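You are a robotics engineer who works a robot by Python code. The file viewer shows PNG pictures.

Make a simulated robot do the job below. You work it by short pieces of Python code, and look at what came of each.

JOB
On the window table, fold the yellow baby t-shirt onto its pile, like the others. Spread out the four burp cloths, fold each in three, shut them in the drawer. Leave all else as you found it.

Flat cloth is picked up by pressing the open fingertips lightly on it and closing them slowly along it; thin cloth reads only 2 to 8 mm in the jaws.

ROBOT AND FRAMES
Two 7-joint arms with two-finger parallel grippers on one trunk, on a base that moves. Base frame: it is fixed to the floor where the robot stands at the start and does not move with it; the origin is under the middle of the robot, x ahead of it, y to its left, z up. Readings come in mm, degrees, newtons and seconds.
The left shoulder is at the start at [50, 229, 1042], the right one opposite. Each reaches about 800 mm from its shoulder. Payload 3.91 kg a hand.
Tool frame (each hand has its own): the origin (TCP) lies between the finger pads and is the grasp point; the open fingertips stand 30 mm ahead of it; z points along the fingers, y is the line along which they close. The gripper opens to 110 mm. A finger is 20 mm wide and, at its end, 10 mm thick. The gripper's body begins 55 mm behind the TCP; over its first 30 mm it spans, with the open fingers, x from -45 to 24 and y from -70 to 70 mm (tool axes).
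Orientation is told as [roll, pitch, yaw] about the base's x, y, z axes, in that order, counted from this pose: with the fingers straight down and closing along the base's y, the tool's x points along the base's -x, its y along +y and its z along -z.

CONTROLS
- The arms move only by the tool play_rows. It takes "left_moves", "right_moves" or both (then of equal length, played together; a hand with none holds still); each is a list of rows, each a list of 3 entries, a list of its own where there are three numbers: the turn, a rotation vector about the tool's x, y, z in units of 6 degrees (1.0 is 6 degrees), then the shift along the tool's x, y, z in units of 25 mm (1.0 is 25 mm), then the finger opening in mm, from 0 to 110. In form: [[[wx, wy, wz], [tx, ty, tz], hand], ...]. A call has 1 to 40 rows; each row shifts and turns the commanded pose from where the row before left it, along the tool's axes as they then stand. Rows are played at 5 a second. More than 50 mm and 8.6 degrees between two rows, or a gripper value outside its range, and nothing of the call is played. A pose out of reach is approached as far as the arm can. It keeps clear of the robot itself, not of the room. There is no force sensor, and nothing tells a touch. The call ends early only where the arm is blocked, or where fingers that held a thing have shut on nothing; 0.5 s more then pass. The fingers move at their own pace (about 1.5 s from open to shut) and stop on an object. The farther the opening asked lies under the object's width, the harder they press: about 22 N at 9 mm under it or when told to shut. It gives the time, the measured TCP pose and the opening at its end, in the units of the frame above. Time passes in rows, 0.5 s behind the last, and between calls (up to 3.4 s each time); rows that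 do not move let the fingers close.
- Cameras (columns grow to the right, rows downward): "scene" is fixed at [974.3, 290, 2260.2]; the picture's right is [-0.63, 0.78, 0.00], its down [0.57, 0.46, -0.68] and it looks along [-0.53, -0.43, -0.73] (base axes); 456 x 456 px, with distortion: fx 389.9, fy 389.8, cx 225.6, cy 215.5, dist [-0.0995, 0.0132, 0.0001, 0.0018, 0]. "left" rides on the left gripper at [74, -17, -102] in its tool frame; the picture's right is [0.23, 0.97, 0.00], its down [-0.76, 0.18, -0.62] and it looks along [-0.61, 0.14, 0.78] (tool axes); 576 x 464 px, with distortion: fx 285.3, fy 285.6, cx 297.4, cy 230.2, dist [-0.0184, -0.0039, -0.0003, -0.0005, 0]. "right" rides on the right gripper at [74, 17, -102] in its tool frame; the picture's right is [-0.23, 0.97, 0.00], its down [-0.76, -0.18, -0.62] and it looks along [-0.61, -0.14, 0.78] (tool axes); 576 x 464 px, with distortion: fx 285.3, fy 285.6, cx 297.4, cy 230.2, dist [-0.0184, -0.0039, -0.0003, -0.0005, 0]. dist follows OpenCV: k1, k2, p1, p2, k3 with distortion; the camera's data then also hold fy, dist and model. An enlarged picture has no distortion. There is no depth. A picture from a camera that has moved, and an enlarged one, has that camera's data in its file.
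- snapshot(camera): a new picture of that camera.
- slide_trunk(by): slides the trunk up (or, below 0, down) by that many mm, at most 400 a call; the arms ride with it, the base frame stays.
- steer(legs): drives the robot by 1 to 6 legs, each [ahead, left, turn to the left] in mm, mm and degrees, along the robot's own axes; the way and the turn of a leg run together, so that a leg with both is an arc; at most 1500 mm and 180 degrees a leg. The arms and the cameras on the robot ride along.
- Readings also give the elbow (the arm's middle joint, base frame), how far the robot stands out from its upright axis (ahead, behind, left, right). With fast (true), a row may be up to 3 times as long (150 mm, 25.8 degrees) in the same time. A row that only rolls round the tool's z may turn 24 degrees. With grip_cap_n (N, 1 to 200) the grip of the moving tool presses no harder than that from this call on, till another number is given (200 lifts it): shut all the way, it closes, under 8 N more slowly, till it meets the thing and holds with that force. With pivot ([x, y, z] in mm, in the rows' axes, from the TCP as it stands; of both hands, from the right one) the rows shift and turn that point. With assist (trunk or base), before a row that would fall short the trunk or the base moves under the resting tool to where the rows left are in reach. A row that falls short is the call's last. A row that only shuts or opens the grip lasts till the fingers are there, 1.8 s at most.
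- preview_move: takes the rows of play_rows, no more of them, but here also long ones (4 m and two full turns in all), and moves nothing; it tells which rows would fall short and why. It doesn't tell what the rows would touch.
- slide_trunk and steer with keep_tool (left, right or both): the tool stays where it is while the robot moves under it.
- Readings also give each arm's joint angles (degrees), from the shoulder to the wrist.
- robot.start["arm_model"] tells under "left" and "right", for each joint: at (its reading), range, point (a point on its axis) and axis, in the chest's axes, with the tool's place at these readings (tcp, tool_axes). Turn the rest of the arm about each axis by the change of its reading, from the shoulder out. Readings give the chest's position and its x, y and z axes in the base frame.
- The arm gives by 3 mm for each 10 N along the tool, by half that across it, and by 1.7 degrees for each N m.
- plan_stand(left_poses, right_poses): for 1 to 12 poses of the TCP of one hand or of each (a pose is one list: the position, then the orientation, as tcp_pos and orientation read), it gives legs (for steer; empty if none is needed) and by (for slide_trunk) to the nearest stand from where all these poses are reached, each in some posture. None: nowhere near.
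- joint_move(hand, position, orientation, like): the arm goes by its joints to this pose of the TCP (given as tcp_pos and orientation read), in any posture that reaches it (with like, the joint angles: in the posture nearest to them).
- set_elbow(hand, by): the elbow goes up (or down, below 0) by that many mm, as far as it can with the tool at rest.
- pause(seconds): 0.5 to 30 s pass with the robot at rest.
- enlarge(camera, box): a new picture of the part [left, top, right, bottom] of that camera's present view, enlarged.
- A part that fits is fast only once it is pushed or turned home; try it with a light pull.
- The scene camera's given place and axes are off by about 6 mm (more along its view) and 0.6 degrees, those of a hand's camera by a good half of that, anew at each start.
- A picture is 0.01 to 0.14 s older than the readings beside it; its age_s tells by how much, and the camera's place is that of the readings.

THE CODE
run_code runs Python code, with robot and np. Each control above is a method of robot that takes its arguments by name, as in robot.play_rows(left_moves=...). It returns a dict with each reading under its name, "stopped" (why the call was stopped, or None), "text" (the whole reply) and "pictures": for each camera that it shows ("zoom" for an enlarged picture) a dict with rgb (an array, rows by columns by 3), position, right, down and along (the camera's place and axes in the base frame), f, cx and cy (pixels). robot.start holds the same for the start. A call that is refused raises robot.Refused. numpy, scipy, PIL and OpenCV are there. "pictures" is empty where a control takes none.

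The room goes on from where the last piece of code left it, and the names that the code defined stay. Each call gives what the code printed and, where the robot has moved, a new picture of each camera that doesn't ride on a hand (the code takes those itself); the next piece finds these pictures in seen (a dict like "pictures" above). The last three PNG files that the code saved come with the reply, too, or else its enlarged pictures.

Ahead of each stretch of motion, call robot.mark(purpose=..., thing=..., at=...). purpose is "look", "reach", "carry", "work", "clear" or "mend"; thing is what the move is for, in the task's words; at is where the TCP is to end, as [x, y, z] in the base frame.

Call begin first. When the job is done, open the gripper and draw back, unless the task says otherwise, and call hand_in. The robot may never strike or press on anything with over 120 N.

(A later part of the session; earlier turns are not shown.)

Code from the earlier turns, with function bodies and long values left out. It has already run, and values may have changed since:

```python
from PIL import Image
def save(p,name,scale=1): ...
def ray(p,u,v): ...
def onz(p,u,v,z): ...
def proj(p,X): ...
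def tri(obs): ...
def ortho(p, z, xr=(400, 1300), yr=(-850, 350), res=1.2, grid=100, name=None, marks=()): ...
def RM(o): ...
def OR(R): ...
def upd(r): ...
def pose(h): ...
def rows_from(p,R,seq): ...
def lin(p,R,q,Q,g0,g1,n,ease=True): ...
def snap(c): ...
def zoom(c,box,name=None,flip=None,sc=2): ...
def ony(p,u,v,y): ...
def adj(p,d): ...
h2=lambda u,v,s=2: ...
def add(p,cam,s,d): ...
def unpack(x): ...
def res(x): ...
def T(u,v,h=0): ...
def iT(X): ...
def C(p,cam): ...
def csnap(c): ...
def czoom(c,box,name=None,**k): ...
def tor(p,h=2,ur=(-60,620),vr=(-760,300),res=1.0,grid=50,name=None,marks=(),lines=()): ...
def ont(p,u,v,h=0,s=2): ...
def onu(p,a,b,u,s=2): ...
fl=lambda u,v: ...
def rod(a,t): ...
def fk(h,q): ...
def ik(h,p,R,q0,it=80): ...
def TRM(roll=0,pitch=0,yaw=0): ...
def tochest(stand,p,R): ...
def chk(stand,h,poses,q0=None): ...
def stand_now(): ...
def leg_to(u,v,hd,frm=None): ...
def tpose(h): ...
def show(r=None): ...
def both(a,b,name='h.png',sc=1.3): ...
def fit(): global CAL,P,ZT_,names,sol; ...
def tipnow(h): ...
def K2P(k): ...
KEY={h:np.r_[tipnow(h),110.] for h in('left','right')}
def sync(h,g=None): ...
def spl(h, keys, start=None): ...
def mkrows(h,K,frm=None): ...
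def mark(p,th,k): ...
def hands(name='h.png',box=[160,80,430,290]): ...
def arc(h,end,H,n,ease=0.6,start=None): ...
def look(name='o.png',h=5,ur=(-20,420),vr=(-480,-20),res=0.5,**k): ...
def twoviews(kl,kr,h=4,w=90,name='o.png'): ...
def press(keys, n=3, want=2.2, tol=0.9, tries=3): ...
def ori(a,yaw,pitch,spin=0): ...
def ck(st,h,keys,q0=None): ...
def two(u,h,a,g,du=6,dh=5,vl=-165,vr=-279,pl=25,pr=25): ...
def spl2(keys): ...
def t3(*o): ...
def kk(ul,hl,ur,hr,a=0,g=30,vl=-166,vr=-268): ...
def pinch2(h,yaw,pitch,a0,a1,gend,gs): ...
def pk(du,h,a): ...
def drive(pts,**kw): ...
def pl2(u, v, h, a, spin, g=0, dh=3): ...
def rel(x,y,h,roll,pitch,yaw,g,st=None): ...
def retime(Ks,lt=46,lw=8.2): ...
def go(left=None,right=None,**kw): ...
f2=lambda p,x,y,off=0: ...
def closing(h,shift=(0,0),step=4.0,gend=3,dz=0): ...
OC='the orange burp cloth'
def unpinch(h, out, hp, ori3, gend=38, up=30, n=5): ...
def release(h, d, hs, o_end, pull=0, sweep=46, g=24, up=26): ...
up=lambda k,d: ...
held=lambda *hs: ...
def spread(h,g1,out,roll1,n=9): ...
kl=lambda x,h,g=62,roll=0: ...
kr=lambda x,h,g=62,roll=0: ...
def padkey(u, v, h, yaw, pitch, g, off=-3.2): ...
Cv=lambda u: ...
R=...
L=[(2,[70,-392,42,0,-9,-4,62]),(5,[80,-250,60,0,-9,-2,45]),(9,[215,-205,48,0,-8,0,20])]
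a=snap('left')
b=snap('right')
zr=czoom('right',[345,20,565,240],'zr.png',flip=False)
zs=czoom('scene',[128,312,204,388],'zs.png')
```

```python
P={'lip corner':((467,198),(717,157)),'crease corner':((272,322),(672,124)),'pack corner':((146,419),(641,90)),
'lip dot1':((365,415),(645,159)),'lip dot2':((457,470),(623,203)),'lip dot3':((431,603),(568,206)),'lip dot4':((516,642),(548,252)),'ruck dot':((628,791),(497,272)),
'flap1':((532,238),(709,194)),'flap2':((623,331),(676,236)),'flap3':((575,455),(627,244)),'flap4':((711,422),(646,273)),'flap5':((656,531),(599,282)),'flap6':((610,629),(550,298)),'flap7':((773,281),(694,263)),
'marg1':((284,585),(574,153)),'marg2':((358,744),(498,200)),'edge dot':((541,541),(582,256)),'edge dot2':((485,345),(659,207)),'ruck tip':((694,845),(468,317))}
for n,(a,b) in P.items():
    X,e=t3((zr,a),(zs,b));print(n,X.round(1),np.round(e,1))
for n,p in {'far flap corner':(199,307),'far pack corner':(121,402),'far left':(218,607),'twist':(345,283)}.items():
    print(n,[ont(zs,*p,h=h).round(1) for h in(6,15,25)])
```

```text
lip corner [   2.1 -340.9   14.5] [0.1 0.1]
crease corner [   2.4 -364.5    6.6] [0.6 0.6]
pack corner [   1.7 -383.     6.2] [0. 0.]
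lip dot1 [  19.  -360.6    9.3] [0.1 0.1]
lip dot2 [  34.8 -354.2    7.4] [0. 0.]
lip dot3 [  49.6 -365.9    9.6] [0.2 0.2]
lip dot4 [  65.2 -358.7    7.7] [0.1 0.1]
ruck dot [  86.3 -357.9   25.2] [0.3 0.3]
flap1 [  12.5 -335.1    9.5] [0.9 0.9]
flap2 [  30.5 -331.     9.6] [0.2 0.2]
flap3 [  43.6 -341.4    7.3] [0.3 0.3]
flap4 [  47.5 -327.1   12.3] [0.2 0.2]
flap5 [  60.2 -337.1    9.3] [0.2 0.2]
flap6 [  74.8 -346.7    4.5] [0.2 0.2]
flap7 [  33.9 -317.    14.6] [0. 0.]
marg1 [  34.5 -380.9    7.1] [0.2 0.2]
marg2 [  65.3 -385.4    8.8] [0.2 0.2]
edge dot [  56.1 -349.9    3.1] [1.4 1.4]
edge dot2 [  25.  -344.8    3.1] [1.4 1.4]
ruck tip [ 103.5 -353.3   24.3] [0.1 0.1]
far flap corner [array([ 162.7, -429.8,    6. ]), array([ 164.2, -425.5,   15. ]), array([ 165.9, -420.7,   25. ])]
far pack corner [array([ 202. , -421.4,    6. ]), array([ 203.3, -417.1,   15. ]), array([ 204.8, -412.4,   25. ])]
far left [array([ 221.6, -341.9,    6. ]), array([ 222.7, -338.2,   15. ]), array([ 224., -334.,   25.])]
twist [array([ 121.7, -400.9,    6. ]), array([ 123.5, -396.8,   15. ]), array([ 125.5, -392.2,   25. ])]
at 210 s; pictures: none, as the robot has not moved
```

```python
pk=lambda v,h,u=8:padkey(u,v+1.8,h,-9,-3,50)
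R=[(4,pk(-345,33)),(2,pk(-335,19)),(3,pk(-337.5,7.3)),(2,pk(-344,7.2)),(2,pk(-349.5,11.5)),(2,pk(-355,16))]
L=[(7,[185,-330,62,3,5,-12,45]),(8,[162,-408,44,8,12,-24,48])]
mark('mend','grey burp cloth',R[-1][1])
r=go(left=spl('left',L),right=spl('right',R))
if r:
    zl=czoom('left',[150,70,430,295],'zl.png',flip=False)
    zr=czoom('right',[170,70,450,295],'zr.png')
    zs=czoom('scene',[128,312,204,388],'zs.png')
```

```text
left 15 rows, max step 24.9 3.4
right 15 rows, max step 17.9 6.6
left tip [ 162.3 -408.4   43.7    7.8   12.2  -24. ] err [ 0.3 -0.4 -0.3 -0.2  0.2 -0. ] g 48.0
right tip [   3.9 -379.1   13.9   -0.1   -3.    -9.2] err [-0.1 -1.2  0.6 -0.1  0.  -0.2] g 49.7
at 214 s; pictures: scene, zl.png, zr.png, zs.png
```

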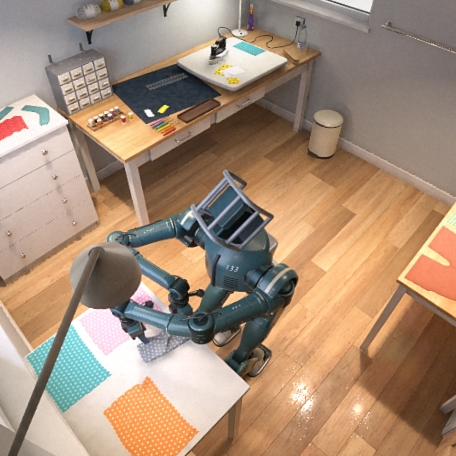

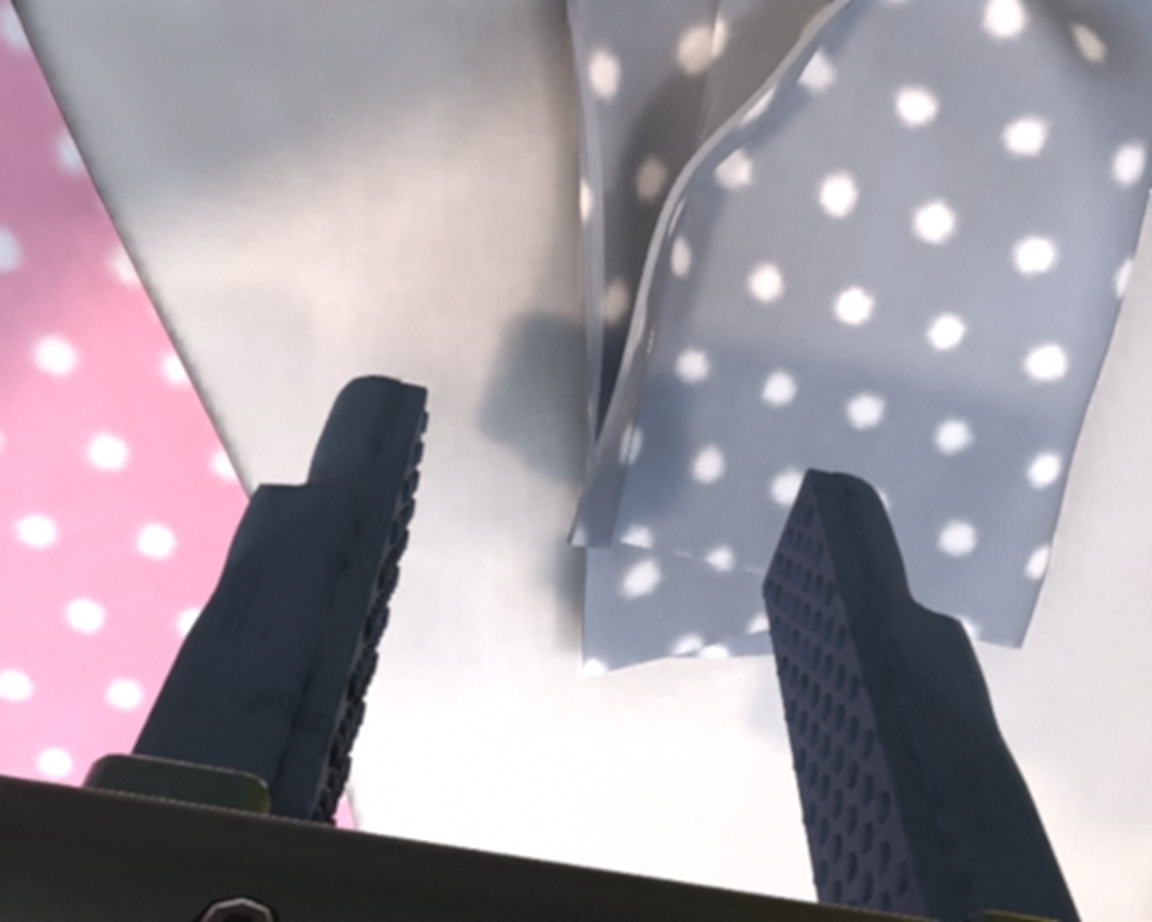

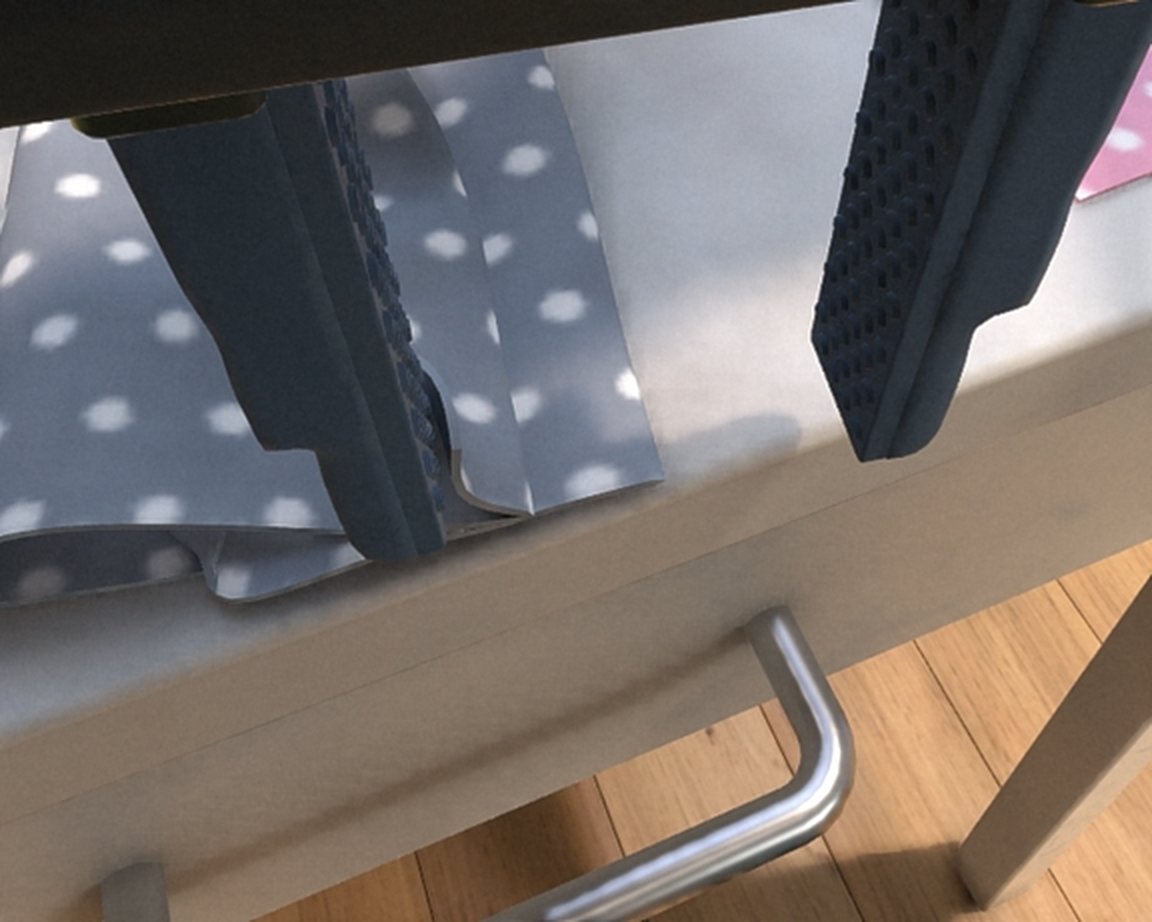

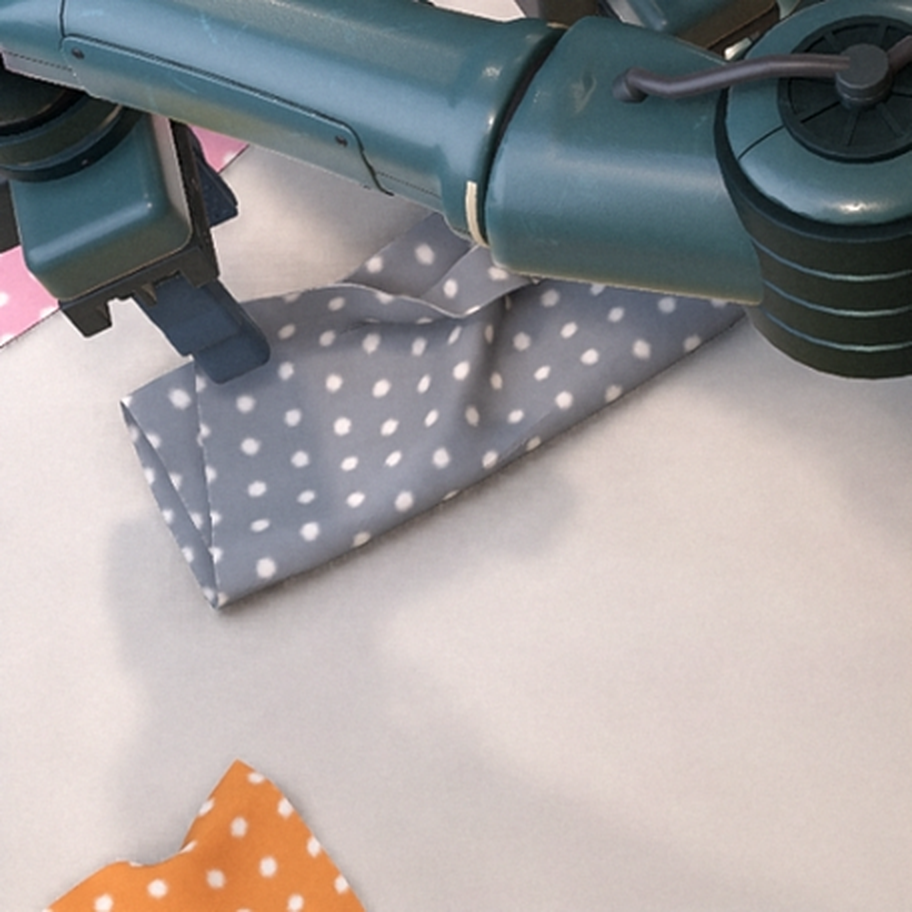

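```python
fl=lambda x,y:(1151-x,921-y)
for n,p in {'corner':(457,450),'curl':(460,485),'curl2':(478,505),'C':(533,513),'packcorner':(665,480),'flap':(400,535)}.items():
    try: print(n,onu(zr,*fl(*p),2.4))
    except Exception as e: print(e);break
print('pad corner',onu(zr,*fl(443,548),-2))
P={'far corner':((571,541),(199,307)),'pack corner':((585,672),(121,402)),'far left':((1021,647),(218,607)),'d1':((641,577),(178,398)),'d2':((779,387),(334,383)),'d3':((764,283),(371,342)),'d4':((692,365),(328,338)),'d5':((630,445),(287,330)),'d6':((708,464),(286,370))}
for n,(a,b) in P.items():
    X,e=t3((zl,a),(zs,b));print(n,X.round(1),np.round(e,1))
for p in[(571,541),(605,425),(635,320),(660,220),(700,155)]: print(p,[ont(zl,*p,h=h).round(1) for h in(20,25,30)])
```

```text
corner [   2.4 -358.6   28. ]
curl [   2.4 -358.    20.6]
curl2 [   2.4 -359.6   14.9]
C [   2.4 -366.3    8.4]
packcorner [   2.4 -384.9    4.8]
flap [   2.4 -349.7   14.3]
pad corner [  -2.  -354.    15.6]
far corner [ 168.7 -414.7   38.9] [0.7 0.7]
pack corner [ 203.5 -417.2   15.3] [0.3 0.3]
far left [ 223.4 -338.7   15.4] [0.9 0.9]
d1 [ 189.  -404.3   15.6] [0. 0.]
d2 [ 155.6 -373.6   21. ] [7.7 7.7]
d3 [ 138.8 -374.5   23.6] [8. 8.]
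d4 [ 147.7 -386.4   24.1] [7.9 7.9]
d5 [ 155.9 -397.7   27.8] [8. 8.]
d6 [ 163.8 -387.2   24.8] [7. 7.]
(571, 541) [array([ 177.5, -414.3,   20. ]), array([ 175.3, -414.5,   25. ]), array([ 173.1, -414.8,   30. ])]
(605, 425) [array([ 160.8, -404.9,   20. ]), array([ 159.1, -405.4,   25. ]), array([ 157.4, -405.9,   30. ])]
(635, 320) [array([ 146.8, -397.2,   20. ]), array([ 145.6, -398. ,   25. ]), array([ 144.3, -398.7,   30. ])]
(660, 220) [array([ 134.4, -390.9,   20. ]), array([ 133.5, -391.8,   25. ]), array([ 132.6, -392.8,   30. ])]
(700, 155) [array([ 127.5, -383.8,   20. ]), array([ 126.8, -384.9,   25. ]), array([ 126.1, -386.1,   30. ])]
at 214 s; pictures: none, as the robot has not moved
```

```python
P={'d5':((630,445),(243,322)),'d6':((708,464),(239,357)),'d4':((692,365),(287,330)),'d2':((779,387),(286,370)),'d3':((764,283),(328,338))}
for n,(a,b) in P.items():
    X,e=t3((zl,a),(zs,b));print(n,X.round(1),np.round(e,1))
pk=lambda v,h,u=9:padkey(u,v+1.4,h,-9,-2,50)
R=[(2,pk(-362,15)),(2,pk(-369.5,13)),(2,pk(-375.5,8)),(3,pk(-379,1.8))]
L=spl('left',[(4,[160,-404,22,13,11,-26,36]),(5,[160.5,-403,22,13,11,-26,0])])
mark('mend','grey burp cloth',L[-1])
r=go(left=np.vstack([L,L[-1:]]),right=spl('right',R))
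print(held('left'))
if r and held('left'):
    L=spl('left',[(3,[176,-406,33,13,9,-20,0]),(4,[197,-406,24,14,6,-13,0])])
    mark('mend','grey burp cloth',L[-1])
    r=go(left=L)
a=zoom('left',[130,20,460,290]);b=zoom('right',[150,60,480,330]);both(a,b)
zs=look('o.png',h=10,ur=(-20,240),vr=(-440,-270),res=0.3,grid=20)
```

```text
d5 [ 160.2 -403.    31.8] [0.5 0.5]
d6 [ 167.6 -393.4   31.2] [1. 1.]
d4 [ 151.6 -391.5   29.8] [1.1 1.1]
d2 [ 159.4 -380.2   28.8] [0.1 0.1]
d3 [ 143.5 -379.5   29.1] [1. 1.]
left 10 rows, max step 7.8 2.0
right 10 rows, max step 4.8 0.5
left tip [ 161.4 -403.9   21.4   12.9   11.2  -25.9] err [ 0.9 -0.9 -0.6 -0.1  0.2  0.1] g 1.9
right tip [   5.7 -403.6    0.6    0.4   -1.9   -9.2] err [ 0.7 -1.3  1.7  0.4  0.1 -0.2] g 49.9
True
left 7 rows, max step 8.4 2.6
left tip [ 197.7 -406.4   23.8   13.8    6.1  -13.2] err [ 0.7 -0.4 -0.2 -0.2  0.1 -0.2] g 1.9
at 218 s; pictures: scene, h.png, o.png
```

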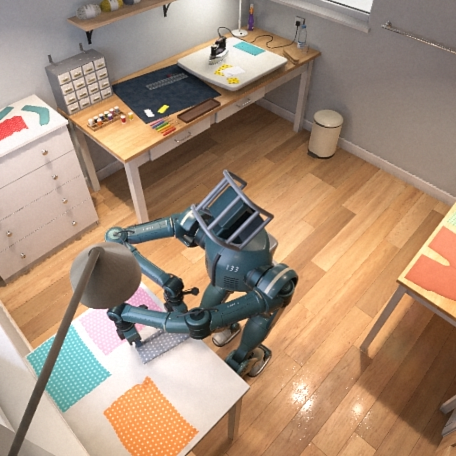

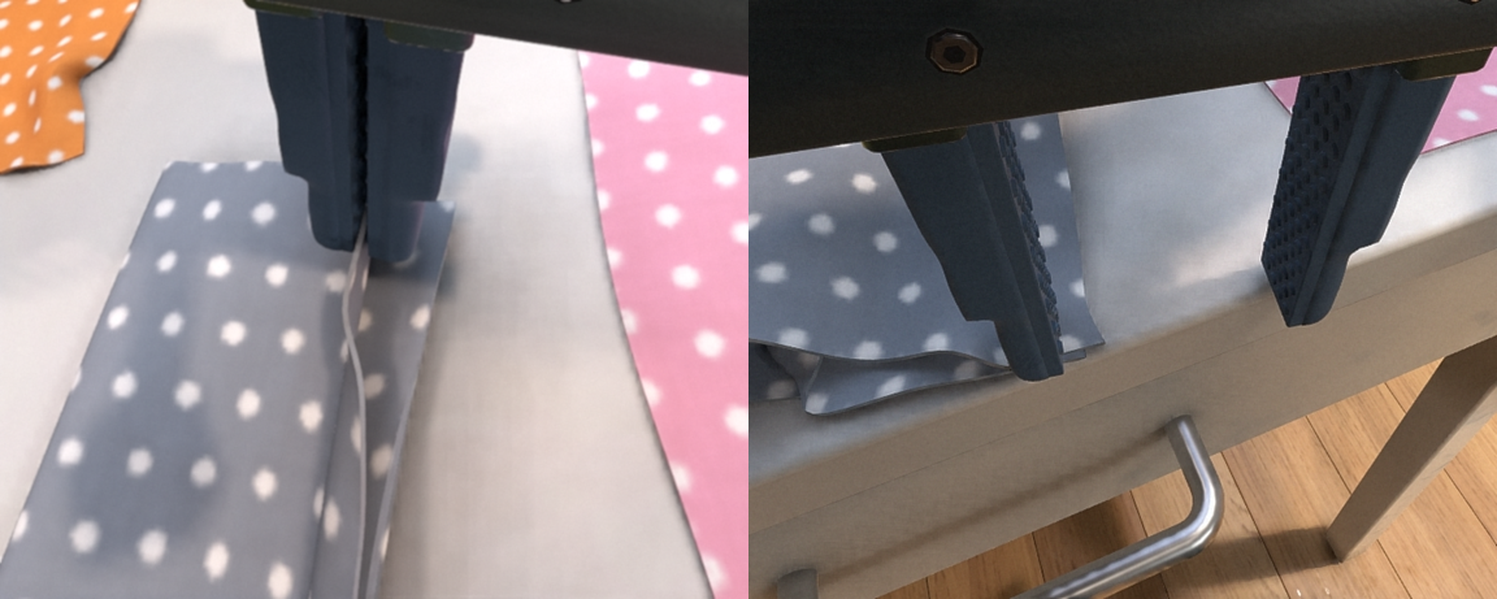

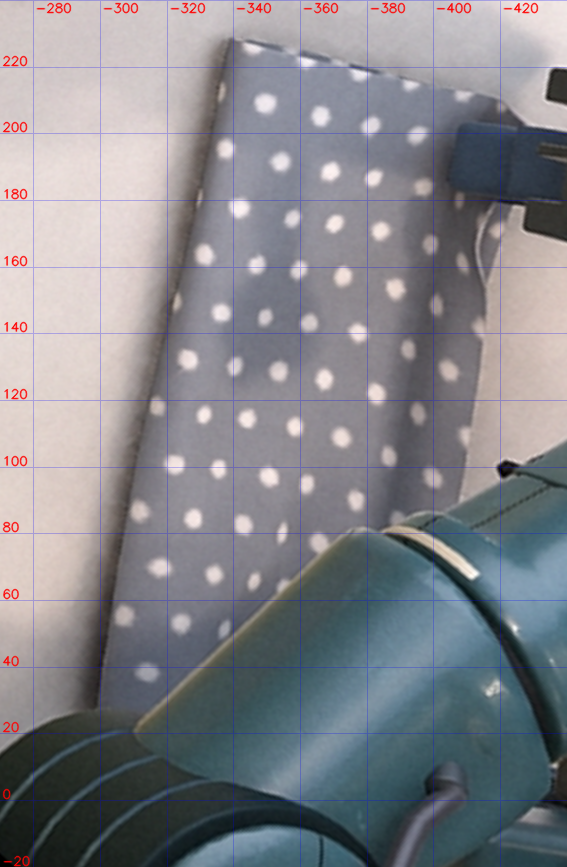

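```python
d=[-np.sin(np.radians(11)),-np.cos(np.radians(11))]
K=release('left',d,11.0,[0,3,-11],pull=0,sweep=24,g=24,up=26)
mark('mend','grey burp cloth',K[-1])
r=go(left=K)
if r:
    L=spl('left',[(3,[196,-430,58,0,0,-8,33]),(7,[245,-282,48,0,-8,0,33])])
    R=spl('right',[(2,[6,-404,22,0,-2,-9,50]),(3,[30,-440,52,0,-3,-8,44]),(8,[245,-478,48,0,-8,0,33])])
    mark('clear','grey burp cloth',R[-1])
    r=go(left=L,right=R)
    zs=look('o1.png',h=10,ur=(-20,240),vr=(-440,-270),res=0.4,grid=20)
    a=zoom('left',[60,0,516,300]);b=zoom('right',[60,0,516,300]);both(a,b)
```

```text
left 11 rows, max step 14.0 3.2
left tip [ 189.2 -451.4   37.3   -0.1    3.1  -10.9] err [ 0.9 -0.2  0.3 -0.1  0.1  0.1] g 33.1
left 13 rows, max step 30.4 2.1
right 13 rows, max step 37.5 1.6
left tip [ 245.8 -282.3   48.1    0.1   -7.8   -0.2] err [ 0.8 -0.3  0.1  0.1  0.2 -0.2] g 33.1
right tip [ 245.5 -479.6   48.3   -0.    -7.8    0.2] err [ 0.5 -1.6  0.3  0.   0.2  0.2] g 32.6
at 223 s; pictures: scene, o1.png, h.png
```

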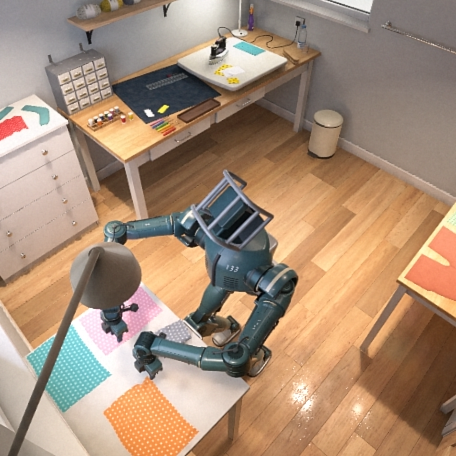

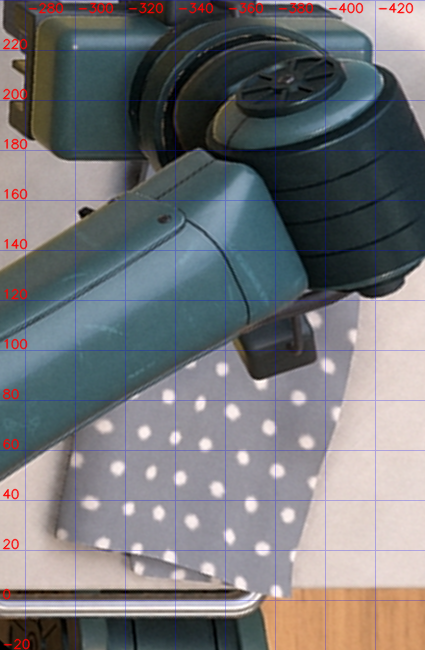

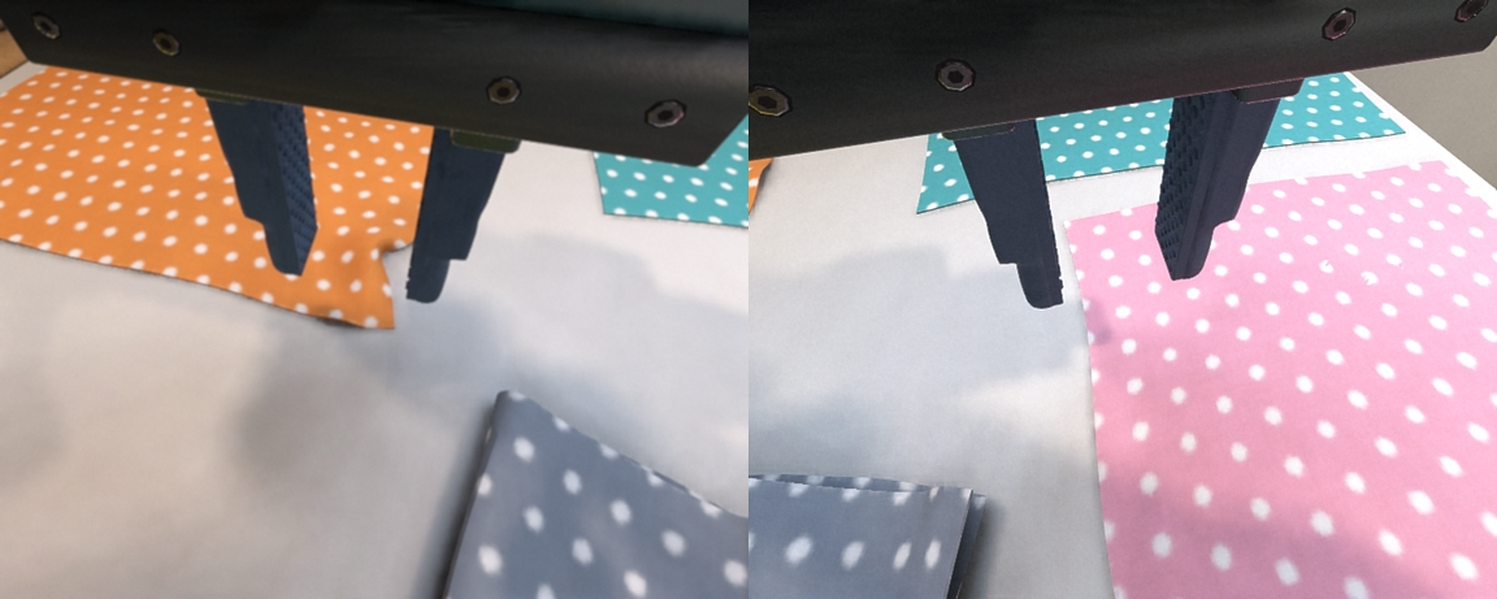

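```python
st=np.array([-290,-115,0,1043])
ck(st,'left',[[262,-70,3,0,-10,0,33],[34,-32,1,0,-4,0,33],[208,-238,3,0,-6,32,33],[208,-180,58,-12,5,0,0],[208,-120,14,-36,3,-28,0],[240,-65,8,0,0,-25,0],[215,3,0,-35,3,0,0],[215,-80,90,0,3,0,0],[215,-157,14,32,0,0,0]])
ck(st,'right',[[264,-262,-2,0,-10,0,33],[36,-224,-3,0,-4,0,33],[40,-232,-3,0,-4,-32,33],[40,-180,58,-12,-8,0,0],[40,-120,14,-36,-3,28,0],[8,-65,8,0,0,25,0],[32,3,0,-35,-3,0,0],[32,-80,90,0,-3,0,0],[32,-157,14,32,-3,0,0]])
```

```text
left [262. -70.   3.   0. -10.   0.] err 0 [  94   15 -104   78  -92   73 -117] wrist [514.  45. -42.] elb [354. 292.  18.]
   left [ 34. -32.   1.   0.  -4.   0.] err 0 [  99   31 -107  129  -96   76  -82] wrist [309.  83. -41.] elb [323. 374.  35.]
   left [ 208. -238.    3.    0.   -6.   32.] err 0 [  92  -15 -102   53  -87   82  -80] wrist [ 478. -135.  -40.] elb [345. 131.   4.]
   left [ 208. -180.   58.  -12.    5.    0.] err 0 [  92    5  -91   68  -78   81 -118] wrist [517. -19.  11.] elb [360. 238.  11.]
   left [ 208. -120.   14.  -36.    3.  -28.] err 0 [  78   18  -82   65  -67   81 -164] wrist [567. 105. -70.] elb [345. 307. -60.]
   left [240. -65.   8.   0.   0. -25.] err 0 [  90   15  -97   73  -88   84 -147] wrist [530.  50. -34.] elb [354. 292.  -2.]
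   left [215.   3.   0. -35.   3.   0.] err 0 [  76   44  -83   86  -70   66 -144] wrist [514. 244. -82.] elb [280. 430. -57.]
   left [215. -80.  90.   0.   3.   0.] err 0 [  98   14  -93   75  -80   92 -119] wrist [516.  35.  48.] elb [352. 287.  41.]
   left [ 215. -157.   14.   32.    0.    0.] err 9 [  83  -21  -90   39 -113  112 -123] wrist [ 498. -149.  -58.] elb [330.  99. -36.]
   right [ 264. -262.   -2.    0.  -10.    0.] err 0 [  92   31 -101   85  -96   74 -124] wrist [ 516. -147.  -47.] elb [ 325. -374.    4.]
   right [  36. -224.   -3.    0.   -4.    0.] err 0 [  93   38 -103  131 -100   80  -86] wrist [ 311. -109.  -45.] elb [ 306. -405.    9.]
   right [  40. -232.   -3.    0.   -4.  -32.] err 0 [  92   38 -102  130  -99   83  -56] wrist [ 317. -109.  -45.] elb [ 306. -405.    5.]
   right [  40. -180.   58.  -12.   -8.    0.] err 0 [101  19 -98 123 -89  95 -77] wrist [300. -19.   9.] elb [ 344. -313.   53.]
   right [  40. -120.   14.  -36.   -3.   28.] err 0 [  99   -9 -109  106  -93  104  -94] wrist [261. 105. -70.] elb [ 351. -161.   39.]
   right [  8. -65.   8.   0.   0.  25.] err 0 [ 90   6 -96 112 -92  84 -99] wrist [298.  50. -34.] elb [ 360. -242.   -2.]
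   right [ 32.   3.   0. -35.  -3.   0.] err 35 [ 82 -21 -96  75 -95 113 -82] wrist [315. 200. -70.] elb [329. -99. -41.]
   right [ 32. -80.  90.   0.  -3.   0.] err 0 [ 87   8 -78 112 -92 102 -77] wrist [310.  35.  48.] elb [ 359. -255.  -13.]
   right [  32. -157.   14.   32.   -3.    0.] err 0 [  61   49  -73  133 -105   67 -100] wrist [ 312. -159.  -61.] elb [ 245. -449. -100.]
at 223 s; pictures: none, as the robot has not moved
```

```python
for v in(-145,-170):
    st=np.array([-290,v,0,1043]);print(v)
    ck(st,'left',[[262,-70,3,0,-10,0,33],[195,-258,3,0,-6,32,33],[195,-141,14,-36,3,-28,0],[200,-36,3,0,-4,-30,33],[200,-95,58,12,4,0,0],[200,-158,14,36,0,28,0],[232,-215,8,0,0,25,0]])
    ck(st,'right',[[264,-262,-2,0,-10,0,33],[38,-252,-3,0,-4,-32,33],[38,-141,14,-36,-3,28,0],[34,-36,-3,0,-4,30,33],[34,-95,58,12,-8,0,0],[34,-158,14,36,-3,-28,0],[5,-215,8,0,0,-25,0]])
```

```text
-145
   left [262. -70.   3.   0. -10.   0.] err 0 [  95   20 -105   81  -92   73 -118] wrist [514.  75. -42.] elb [347. 318.  19.]
   left [ 195. -258.    3.    0.   -6.   32.] err 0 [  92  -11 -102   60  -88   82  -76] wrist [ 465. -125.  -40.] elb [350. 148.   8.]
   left [ 195. -141.   14.  -36.    3.  -28.] err 0 [  79   22  -85   70  -64   78 -163] wrist [554. 114. -70.] elb [340. 325. -53.]
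   left [200. -36.   3.   0.  -4. -30.] err 0 [  92   31  -99   95  -91   78 -146] wrist [477. 117. -39.] elb [325. 373.   5.]
   left [200. -95.  58.  12.   4.   0.] err 0 [  98   10  -99   75  -82   97 -116] wrist [505.   4.  11.] elb [356. 264.  38.]
   left [ 200. -158.   14.   36.    0.   28.] err 14 [  87  -21 -105   29  -87  113 -103] wrist [ 538. -114.  -64.] elb [332. 100. -19.]
   left [ 232. -215.    8.    0.    0.   25.] err 0 [  82   -6  -82   55 -101   92  -95] wrist [522. -70. -34.] elb [354. 179. -41.]
   right [ 264. -262.   -2.    0.  -10.    0.] err 0 [  92   27 -101   84  -96   75 -122] wrist [ 516. -117.  -47.] elb [ 335. -352.    4.]
   right [  38. -252.   -3.    0.   -4.  -32.] err 0 [  92   36 -102  129  -99   83  -54] wrist [315. -99. -45.] elb [ 312. -395.    7.]
   right [  38. -141.   14.  -36.   -3.   28.] err 0 [  98  -11 -108  104  -92  105  -94] wrist [259. 114. -70.] elb [ 349. -153.   37.]
   right [ 34. -36.  -3.   0.  -4.  30.] err 0 [  89   -3  -97  100  -96   82 -106] wrist [311. 101. -45.] elb [ 358. -193.   -9.]
   right [ 34. -95.  58.  12.  -8.   0.] err 0 [ 92  15 -90 120 -99  80 -74] wrist [294.   4.   9.] elb [ 354. -290.   10.]
   right [  34. -158.   14.   36.   -3.  -28.] err 0 [  75   42  -94  141 -133   64  -48] wrist [ 255. -123.  -70.] elb [ 285. -422.  -64.]
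   right [   5. -215.    8.    0.    0.  -25.] err 0 [ 88  30 -95 130 -96  87 -55] wrist [295. -70. -34.] elb [ 327. -368.  -14.]
-170
   left [262. -70.   3.   0. -10.   0.] err 0 [  95   24 -105   83  -93   72 -120] wrist [514. 100. -42.] elb [340. 338.  20.]
   left [ 195. -258.    3.    0.   -6.   32.] err 0 [  93   -6 -102   67  -88   81  -75] wrist [ 465. -100.  -40.] elb [356. 175.  12.]
   left [ 195. -141.   14.  -36.    3.  -28.] err 0 [  80   25  -86   72  -63   79 -165] wrist [554. 139. -70.] elb [334. 344. -51.]
   left [200. -36.   3.   0.  -4. -30.] err 0 [  92   35  -99   96  -92   78 -149] wrist [477. 142. -39.] elb [315. 391.   5.]
   left [200. -95.  58.  12.   4.   0.] err 0 [  98   14  -99   79  -83   97 -117] wrist [505.  29.  11.] elb [353. 287.  38.]
   left [ 200. -158.   14.   36.    0.   28.] err 2 [  88  -21 -113   27  -81  113 -107] wrist [ 549. -101.  -69.] elb [332. 101. -16.]
   left [ 232. -215.    8.    0.    0.   25.] err 0 [  93   -1 -102   61  -81   81  -94] wrist [522. -45. -34.] elb [359. 204.  11.]
   right [ 264. -262.   -2.    0.  -10.    0.] err 0 [  91   23 -101   82  -96   75 -120] wrist [516. -92. -47.] elb [ 343. -333.    4.]
   right [  38. -252.   -3.    0.   -4.  -32.] err 0 [  92   31 -102  127  -98   83  -51] wrist [315. -74. -45.] elb [ 327. -370.    7.]
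   right [  38. -141.   14.  -36.   -3.   28.] err 0 [  98  -15 -108   98  -91  105  -95] wrist [259. 139. -70.] elb [ 342. -130.   35.]
   right [ 34. -36.  -3.   0.  -4.  30.] err 0 [  89   -7  -97   95  -96   82 -107] wrist [311. 126. -45.] elb [ 355. -169.   -9.]
   right [ 34. -95.  58.  12.  -8.   0.] err 0 [ 92  10 -90 116 -99  80 -74] wrist [294.  29.   9.] elb [ 358. -264.   12.]
   right [  34. -158.   14.   36.   -3.  -28.] err 0 [  76   36  -95  139 -134   66  -44] wrist [255. -98. -70.] elb [ 305. -394.  -64.]
   right [   5. -215.    8.    0.    0.  -25.] err 0 [ 88  25 -95 127 -95  86 -53] wrist [295. -45. -34.] elb [ 339. -342.  -12.]
at 223 s; pictures: none, as the robot has not moved
```

```python
mark('reach',OC,[262,-50,30,0,-8,0,33])
drive([(-290,-175,0)])
kl=[268,-52,3.7,0,-10,0,33];kr=[264,-262,-2.3,0,-10,0,33]
r=go(left=spl('left',[(5,up(kl,13))]),right=spl('right',[(5,up(kr,13))]),quiet=True)
r=press(dict(left=kl,right=kr),n=3,want=2.2)
twoviews(KEY['left'],KEY['right'],h=1.5,w=70)
```

```text
left [ 243.  -134.4   77.6] [ 0.1 -7.8 -0.4] g 33.1 j [  99   17 -102   80  -87   79 -117] el [ 60. 120. 302.]
right [ 241.4 -331.4   78. ] [ 0.  -7.8 -0. ] g 32.6 j [  97   34  -98   89  -91   81 -125] el [  27. -564.  288.]
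stand [-289.7 -178.9   -0.3 1042.1] t 225.3
left tip [267.8 -51.9  16.9   0.  -10.2   0.1] err [-0.2  0.1  0.2  0.  -0.2  0.1] g 33.1
right tip [ 264.  -263.    10.4   -0.1  -10.    -0. ] err [ 0.  -1.  -0.3 -0.1  0.  -0. ] g 32.6
left tip [267.8 -52.3   6.2   0.  -10.3   0.1] err [-0.2 -0.3  2.5  0.  -0.3  0.1] g 33.1
right tip [ 263.9 -263.1   -0.2   -0.1  -10.    -0. ] err [-0.1 -1.1  2.1 -0.1  0.  -0. ] g 32.6
at 228 s; pictures: scene, o.png
```

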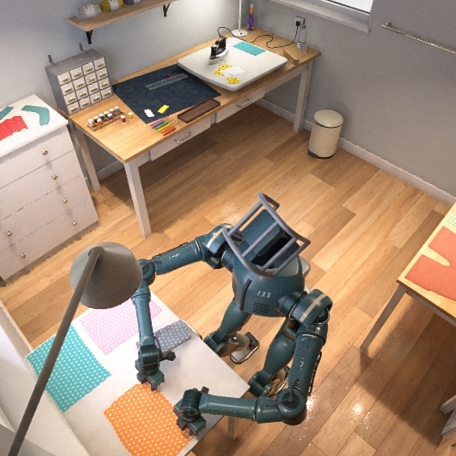

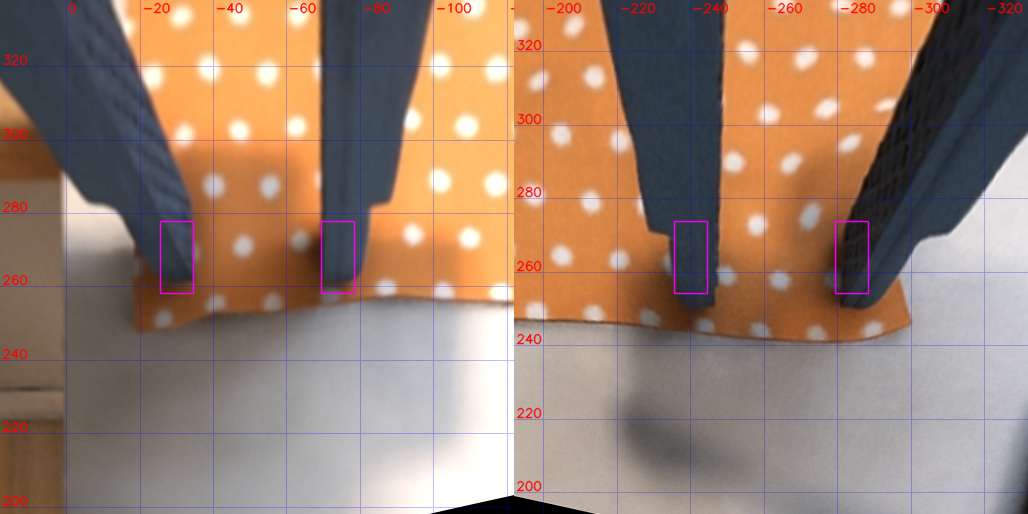

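```python
kl=[268-229,-52+14,1.2,0,-4,0,33];kr=[264-229,-262+14,-3.2,0,-4,0,33]
mark('work',OC,kl)
r=go(left=spl('left',[(13,kl)]),right=spl('right',[(13,kr)]))
zs=look('o1.png',h=2,ur=(-30,330),vr=(-440,40),res=0.55)
twoviews(KEY['left'],KEY['right'],h=1.5,w=70)
```

```text
left 13 rows, max step 21.7 0.6
right 13 rows, max step 21.7 0.6
left tip [ 38.2 -38.1   3.2   0.1  -4.3   0.1] err [-0.8 -0.1  2.   0.1 -0.3  0.1] g 33.1
right tip [  36.2 -248.    -0.5   -0.    -4.4    0.1] err [ 1.2  0.   2.7  0.  -0.4  0.1] g 32.6
at 231 s; pictures: scene, o1.png, o.png
```

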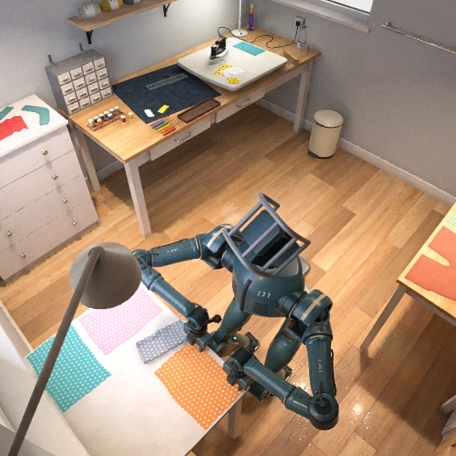

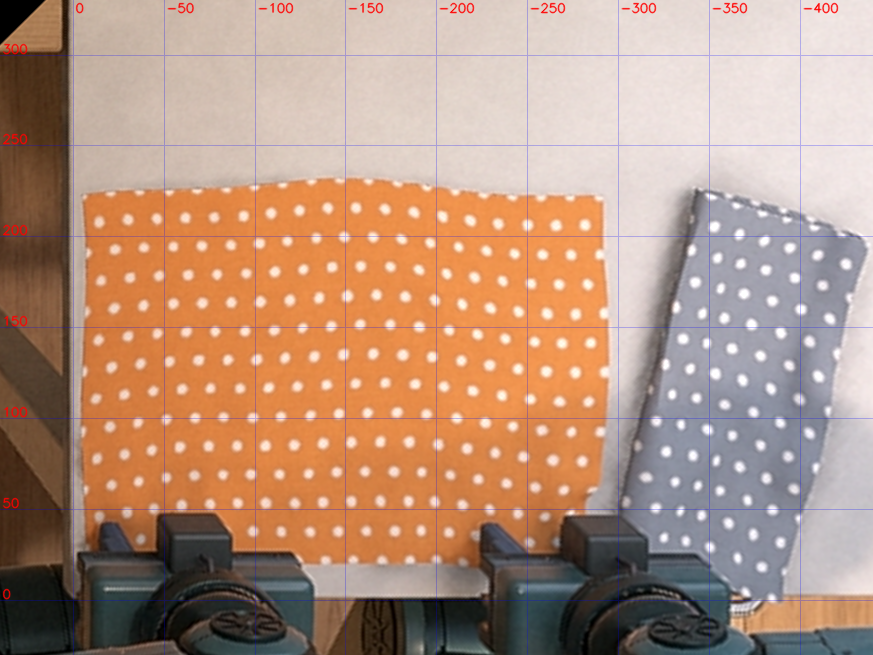

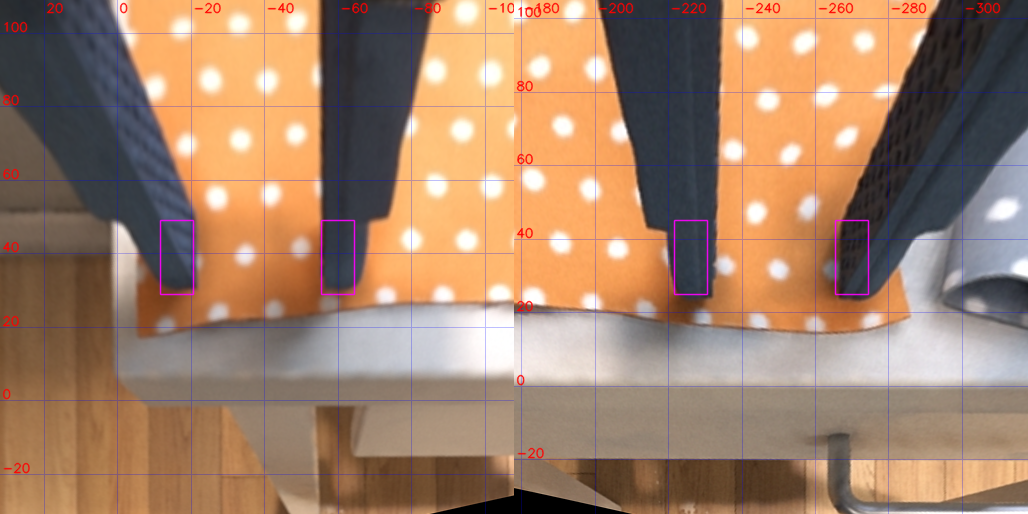

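```python
def corner(c,nout,ov=7,g=33,side=0):
    n=np.array(nout,float);return np.array(c,float)-n*(ov+g/2+1)+side*np.array([-n[1],n[0]])
s,c=np.sin(np.radians(30)),np.cos(np.radians(30))
nR=np.array([-s,-c]);nL=np.array([s,-c])
kr=[*corner((19,-286),nR),-3.3,0,0,-30,33];kl=[*corner((227,-290.5),nL,side=-2),2.0,0,0,30,33]
print(kr,kl)
mark('reach',OC,kl)
L=spl('left',[(2,[44,-40,18,0,-4,0,33]),(6,[175,-165,42,0,-2,18,33]),(5,up(kl,13))])
R=spl('right',[(3,[36,-249,22,0,-4,-4,33]),(5,[33,-260,26,0,-1,-25,33]),(5,up(kr,13))])
r=go(left=L,right=R,quiet=True)
if r:
    twoviews(kl,kr,h=1.5,w=60)
```

```text
[np.float64(31.25), np.float64(-264.78237760728126), -3.3, 0, 0, -30, 33] [np.float64(213.01794919243113), np.float64(-270.28237760728126), 2.0, 0, 0, 30, 33]
left tip [ 211.8 -270.9   15.6    0.     0.    30. ] err [-1.2 -0.7  0.6  0.   0.  -0. ] g 33.1
right tip [  31.4 -265.6   10.     0.    -0.1  -29.7] err [ 0.2 -0.9  0.3  0.  -0.1  0.3] g 32.6
Traceback (most recent call last):
  File "code101", line 12, in <module>
    twoviews(kl,kr,h=1.5,w=60)
    ~~~~~~~~^^^^^^^^^^^^^^^^^^
  File "code24", line 13, in twoviews
    Image.fromarray(np.hstack(ims)).save(name)
                    ~~~~~~~~~^^^^^
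ValueError: all the input array dimensions except for the concatenation axis must match exactly, but along dimension 0, the array at index 0 has size 515 and the array at index 1 has size 514
at 234 s; pictures: scene
```

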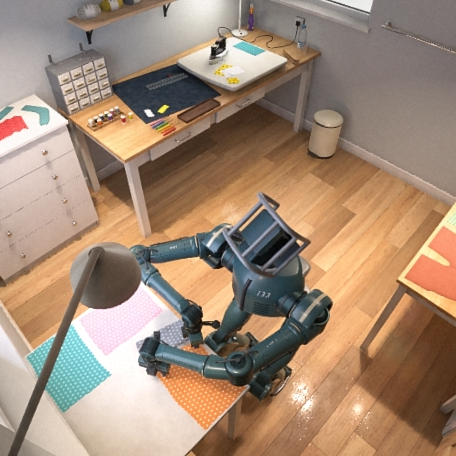

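```python
def twoviews(kl,kr,h=4,w=90,name='o.png'):
    ims=[]
    for c,k in(('left',kl),('right',kr)):
        if k is None: continue
        R=RM(k[3:6]);y=R[:2,1];x=R[:2,0];g=k[6]/2+1
        ls=[[np.array(k[:2])+s*y*a+x*b for a,b in((g,-10),(g,10),(g+9,10),(g+9,-10),(g,-10))] for s in(1,-1)]
        ims.append(tor(snap(c),h,ur=(k[0]-w,k[0]+w),vr=(k[1]-w,k[1]+w),res=w/300,grid=20,lines=ls)[:598,:598])
    Image.fromarray(np.hstack(ims)).save(name)
twoviews(kl,kr,h=1.5,w=60)
```

```text
at 234 s; pictures: o.png
```

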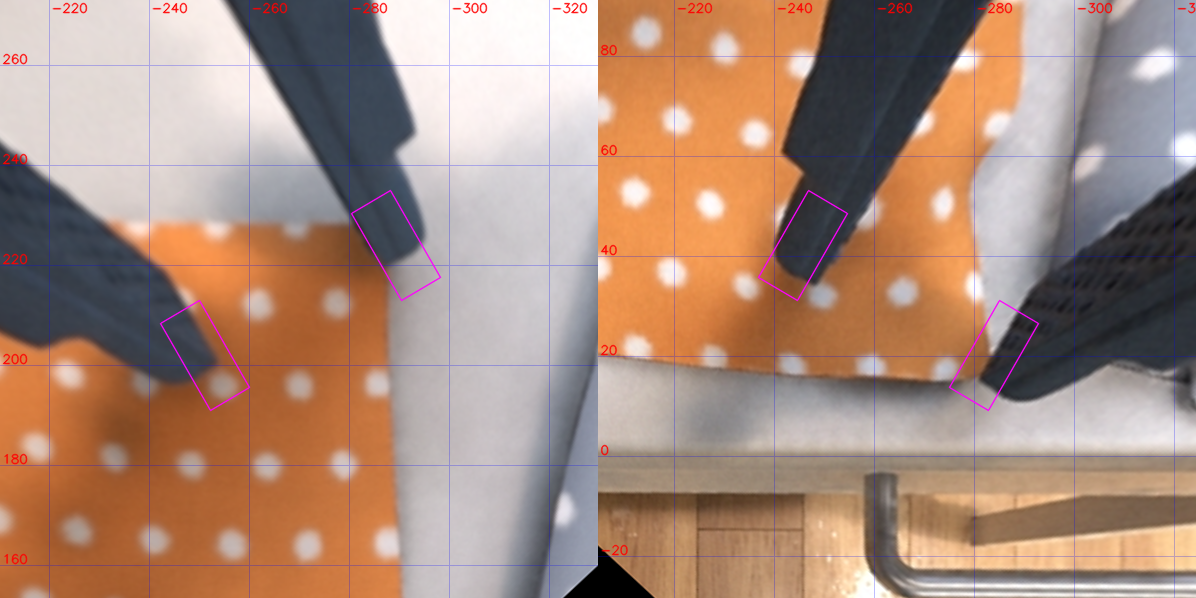

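```python
kl=[214,-268.5,2.2,0,0,30,33];kr=[31,-262.8,-3.6,0,0,-30,33]
r=press(dict(left=kl,right=kr),n=3,want=2.2)
r=go(left=closing('left',shift=-15*nL),right=closing('right',shift=-15*nR),quiet=True)
print(held('left','right'))
def foldarc(h,end,H,n,splay=0):
    K=arc(h,end,H,n);K[:,4]+=splay*np.sin(np.pi*np.arange(1,n+1)/n);return K
if held('left','right'):
    el=[206.5,-149,15.5,-36,0,-26,0];er=[38.5,-152,10,-36,0,26,0]
    mark('work',OC,el)
    r=go(left=foldarc('left',el,58,12,6),right=foldarc('right',er,52,12,-10))
a=zoom('left',[110,10,470,300]);b=zoom('right',[110,10,470,300]);both(a,b)
zs=look('o1.png',h=2,ur=(-30,280),vr=(-340,20),res=0.5)
```

```text
left tip [ 213.5 -269.2    4.5   -0.1    0.    29.9] err [-0.5 -0.7  2.3 -0.1  0.  -0.1] g 33.1
right tip [  30.9 -263.9   -1.2    0.1   -0.3  -29.6] err [-0.1 -1.1  2.4  0.1 -0.3  0.4] g 32.6
left tip [ 206.1 -256.6    4.5   -0.3   -0.2   30. ] err [-0.4 -1.1  2.3 -0.3 -0.2 -0. ] g 0.0
right tip [  38.3 -250.1   -1.3    0.3    0.   -29.9] err [-0.2 -0.3  2.3  0.3  0.   0.1] g 2.6
False
at 238 s; pictures: scene, h.png, o1.png
```

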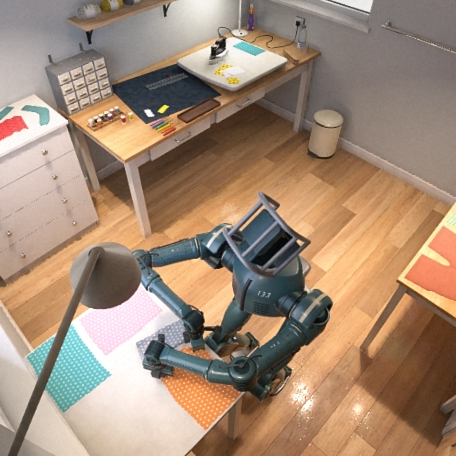

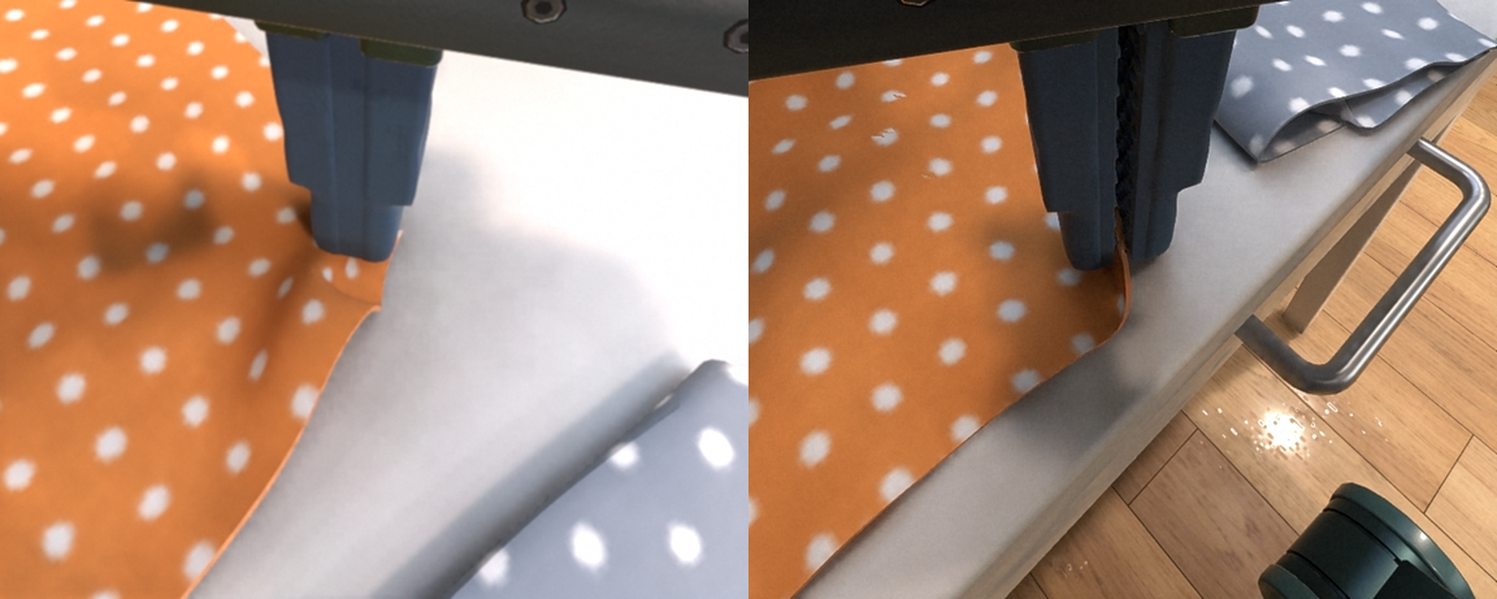

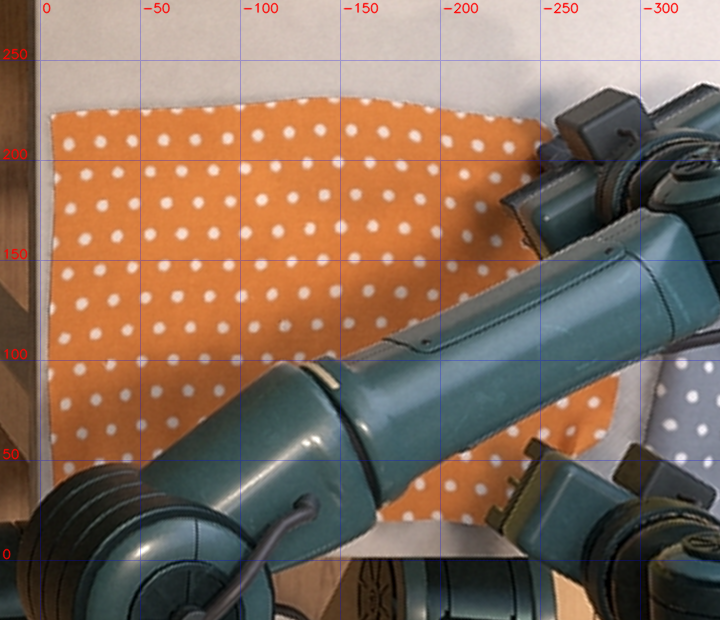

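```python
K=unpinch('left',nL,KEY['left'][2],KEY['left'][3:6],gend=36,up=13,n=4)
K[-2:,5]=[24,14]
mark('mend',OC,K[-1])
r=go(left=K[1:],quiet=True)
kl=KEY['left'].copy()
twoviews(kl,KEY['right'],h=1.5,w=60)
a=zoom('left',[190,80,400,250]);b=zoom('right',[190,80,400,250]);both(a,b)
```

```text
left tip [ 214.1 -270.    15.2    0.     0.1   14. ] err [-0.6 -0.2  0.   0.   0.1 -0. ] g 36.2
at 241 s; pictures: scene, o.png, h.png
```

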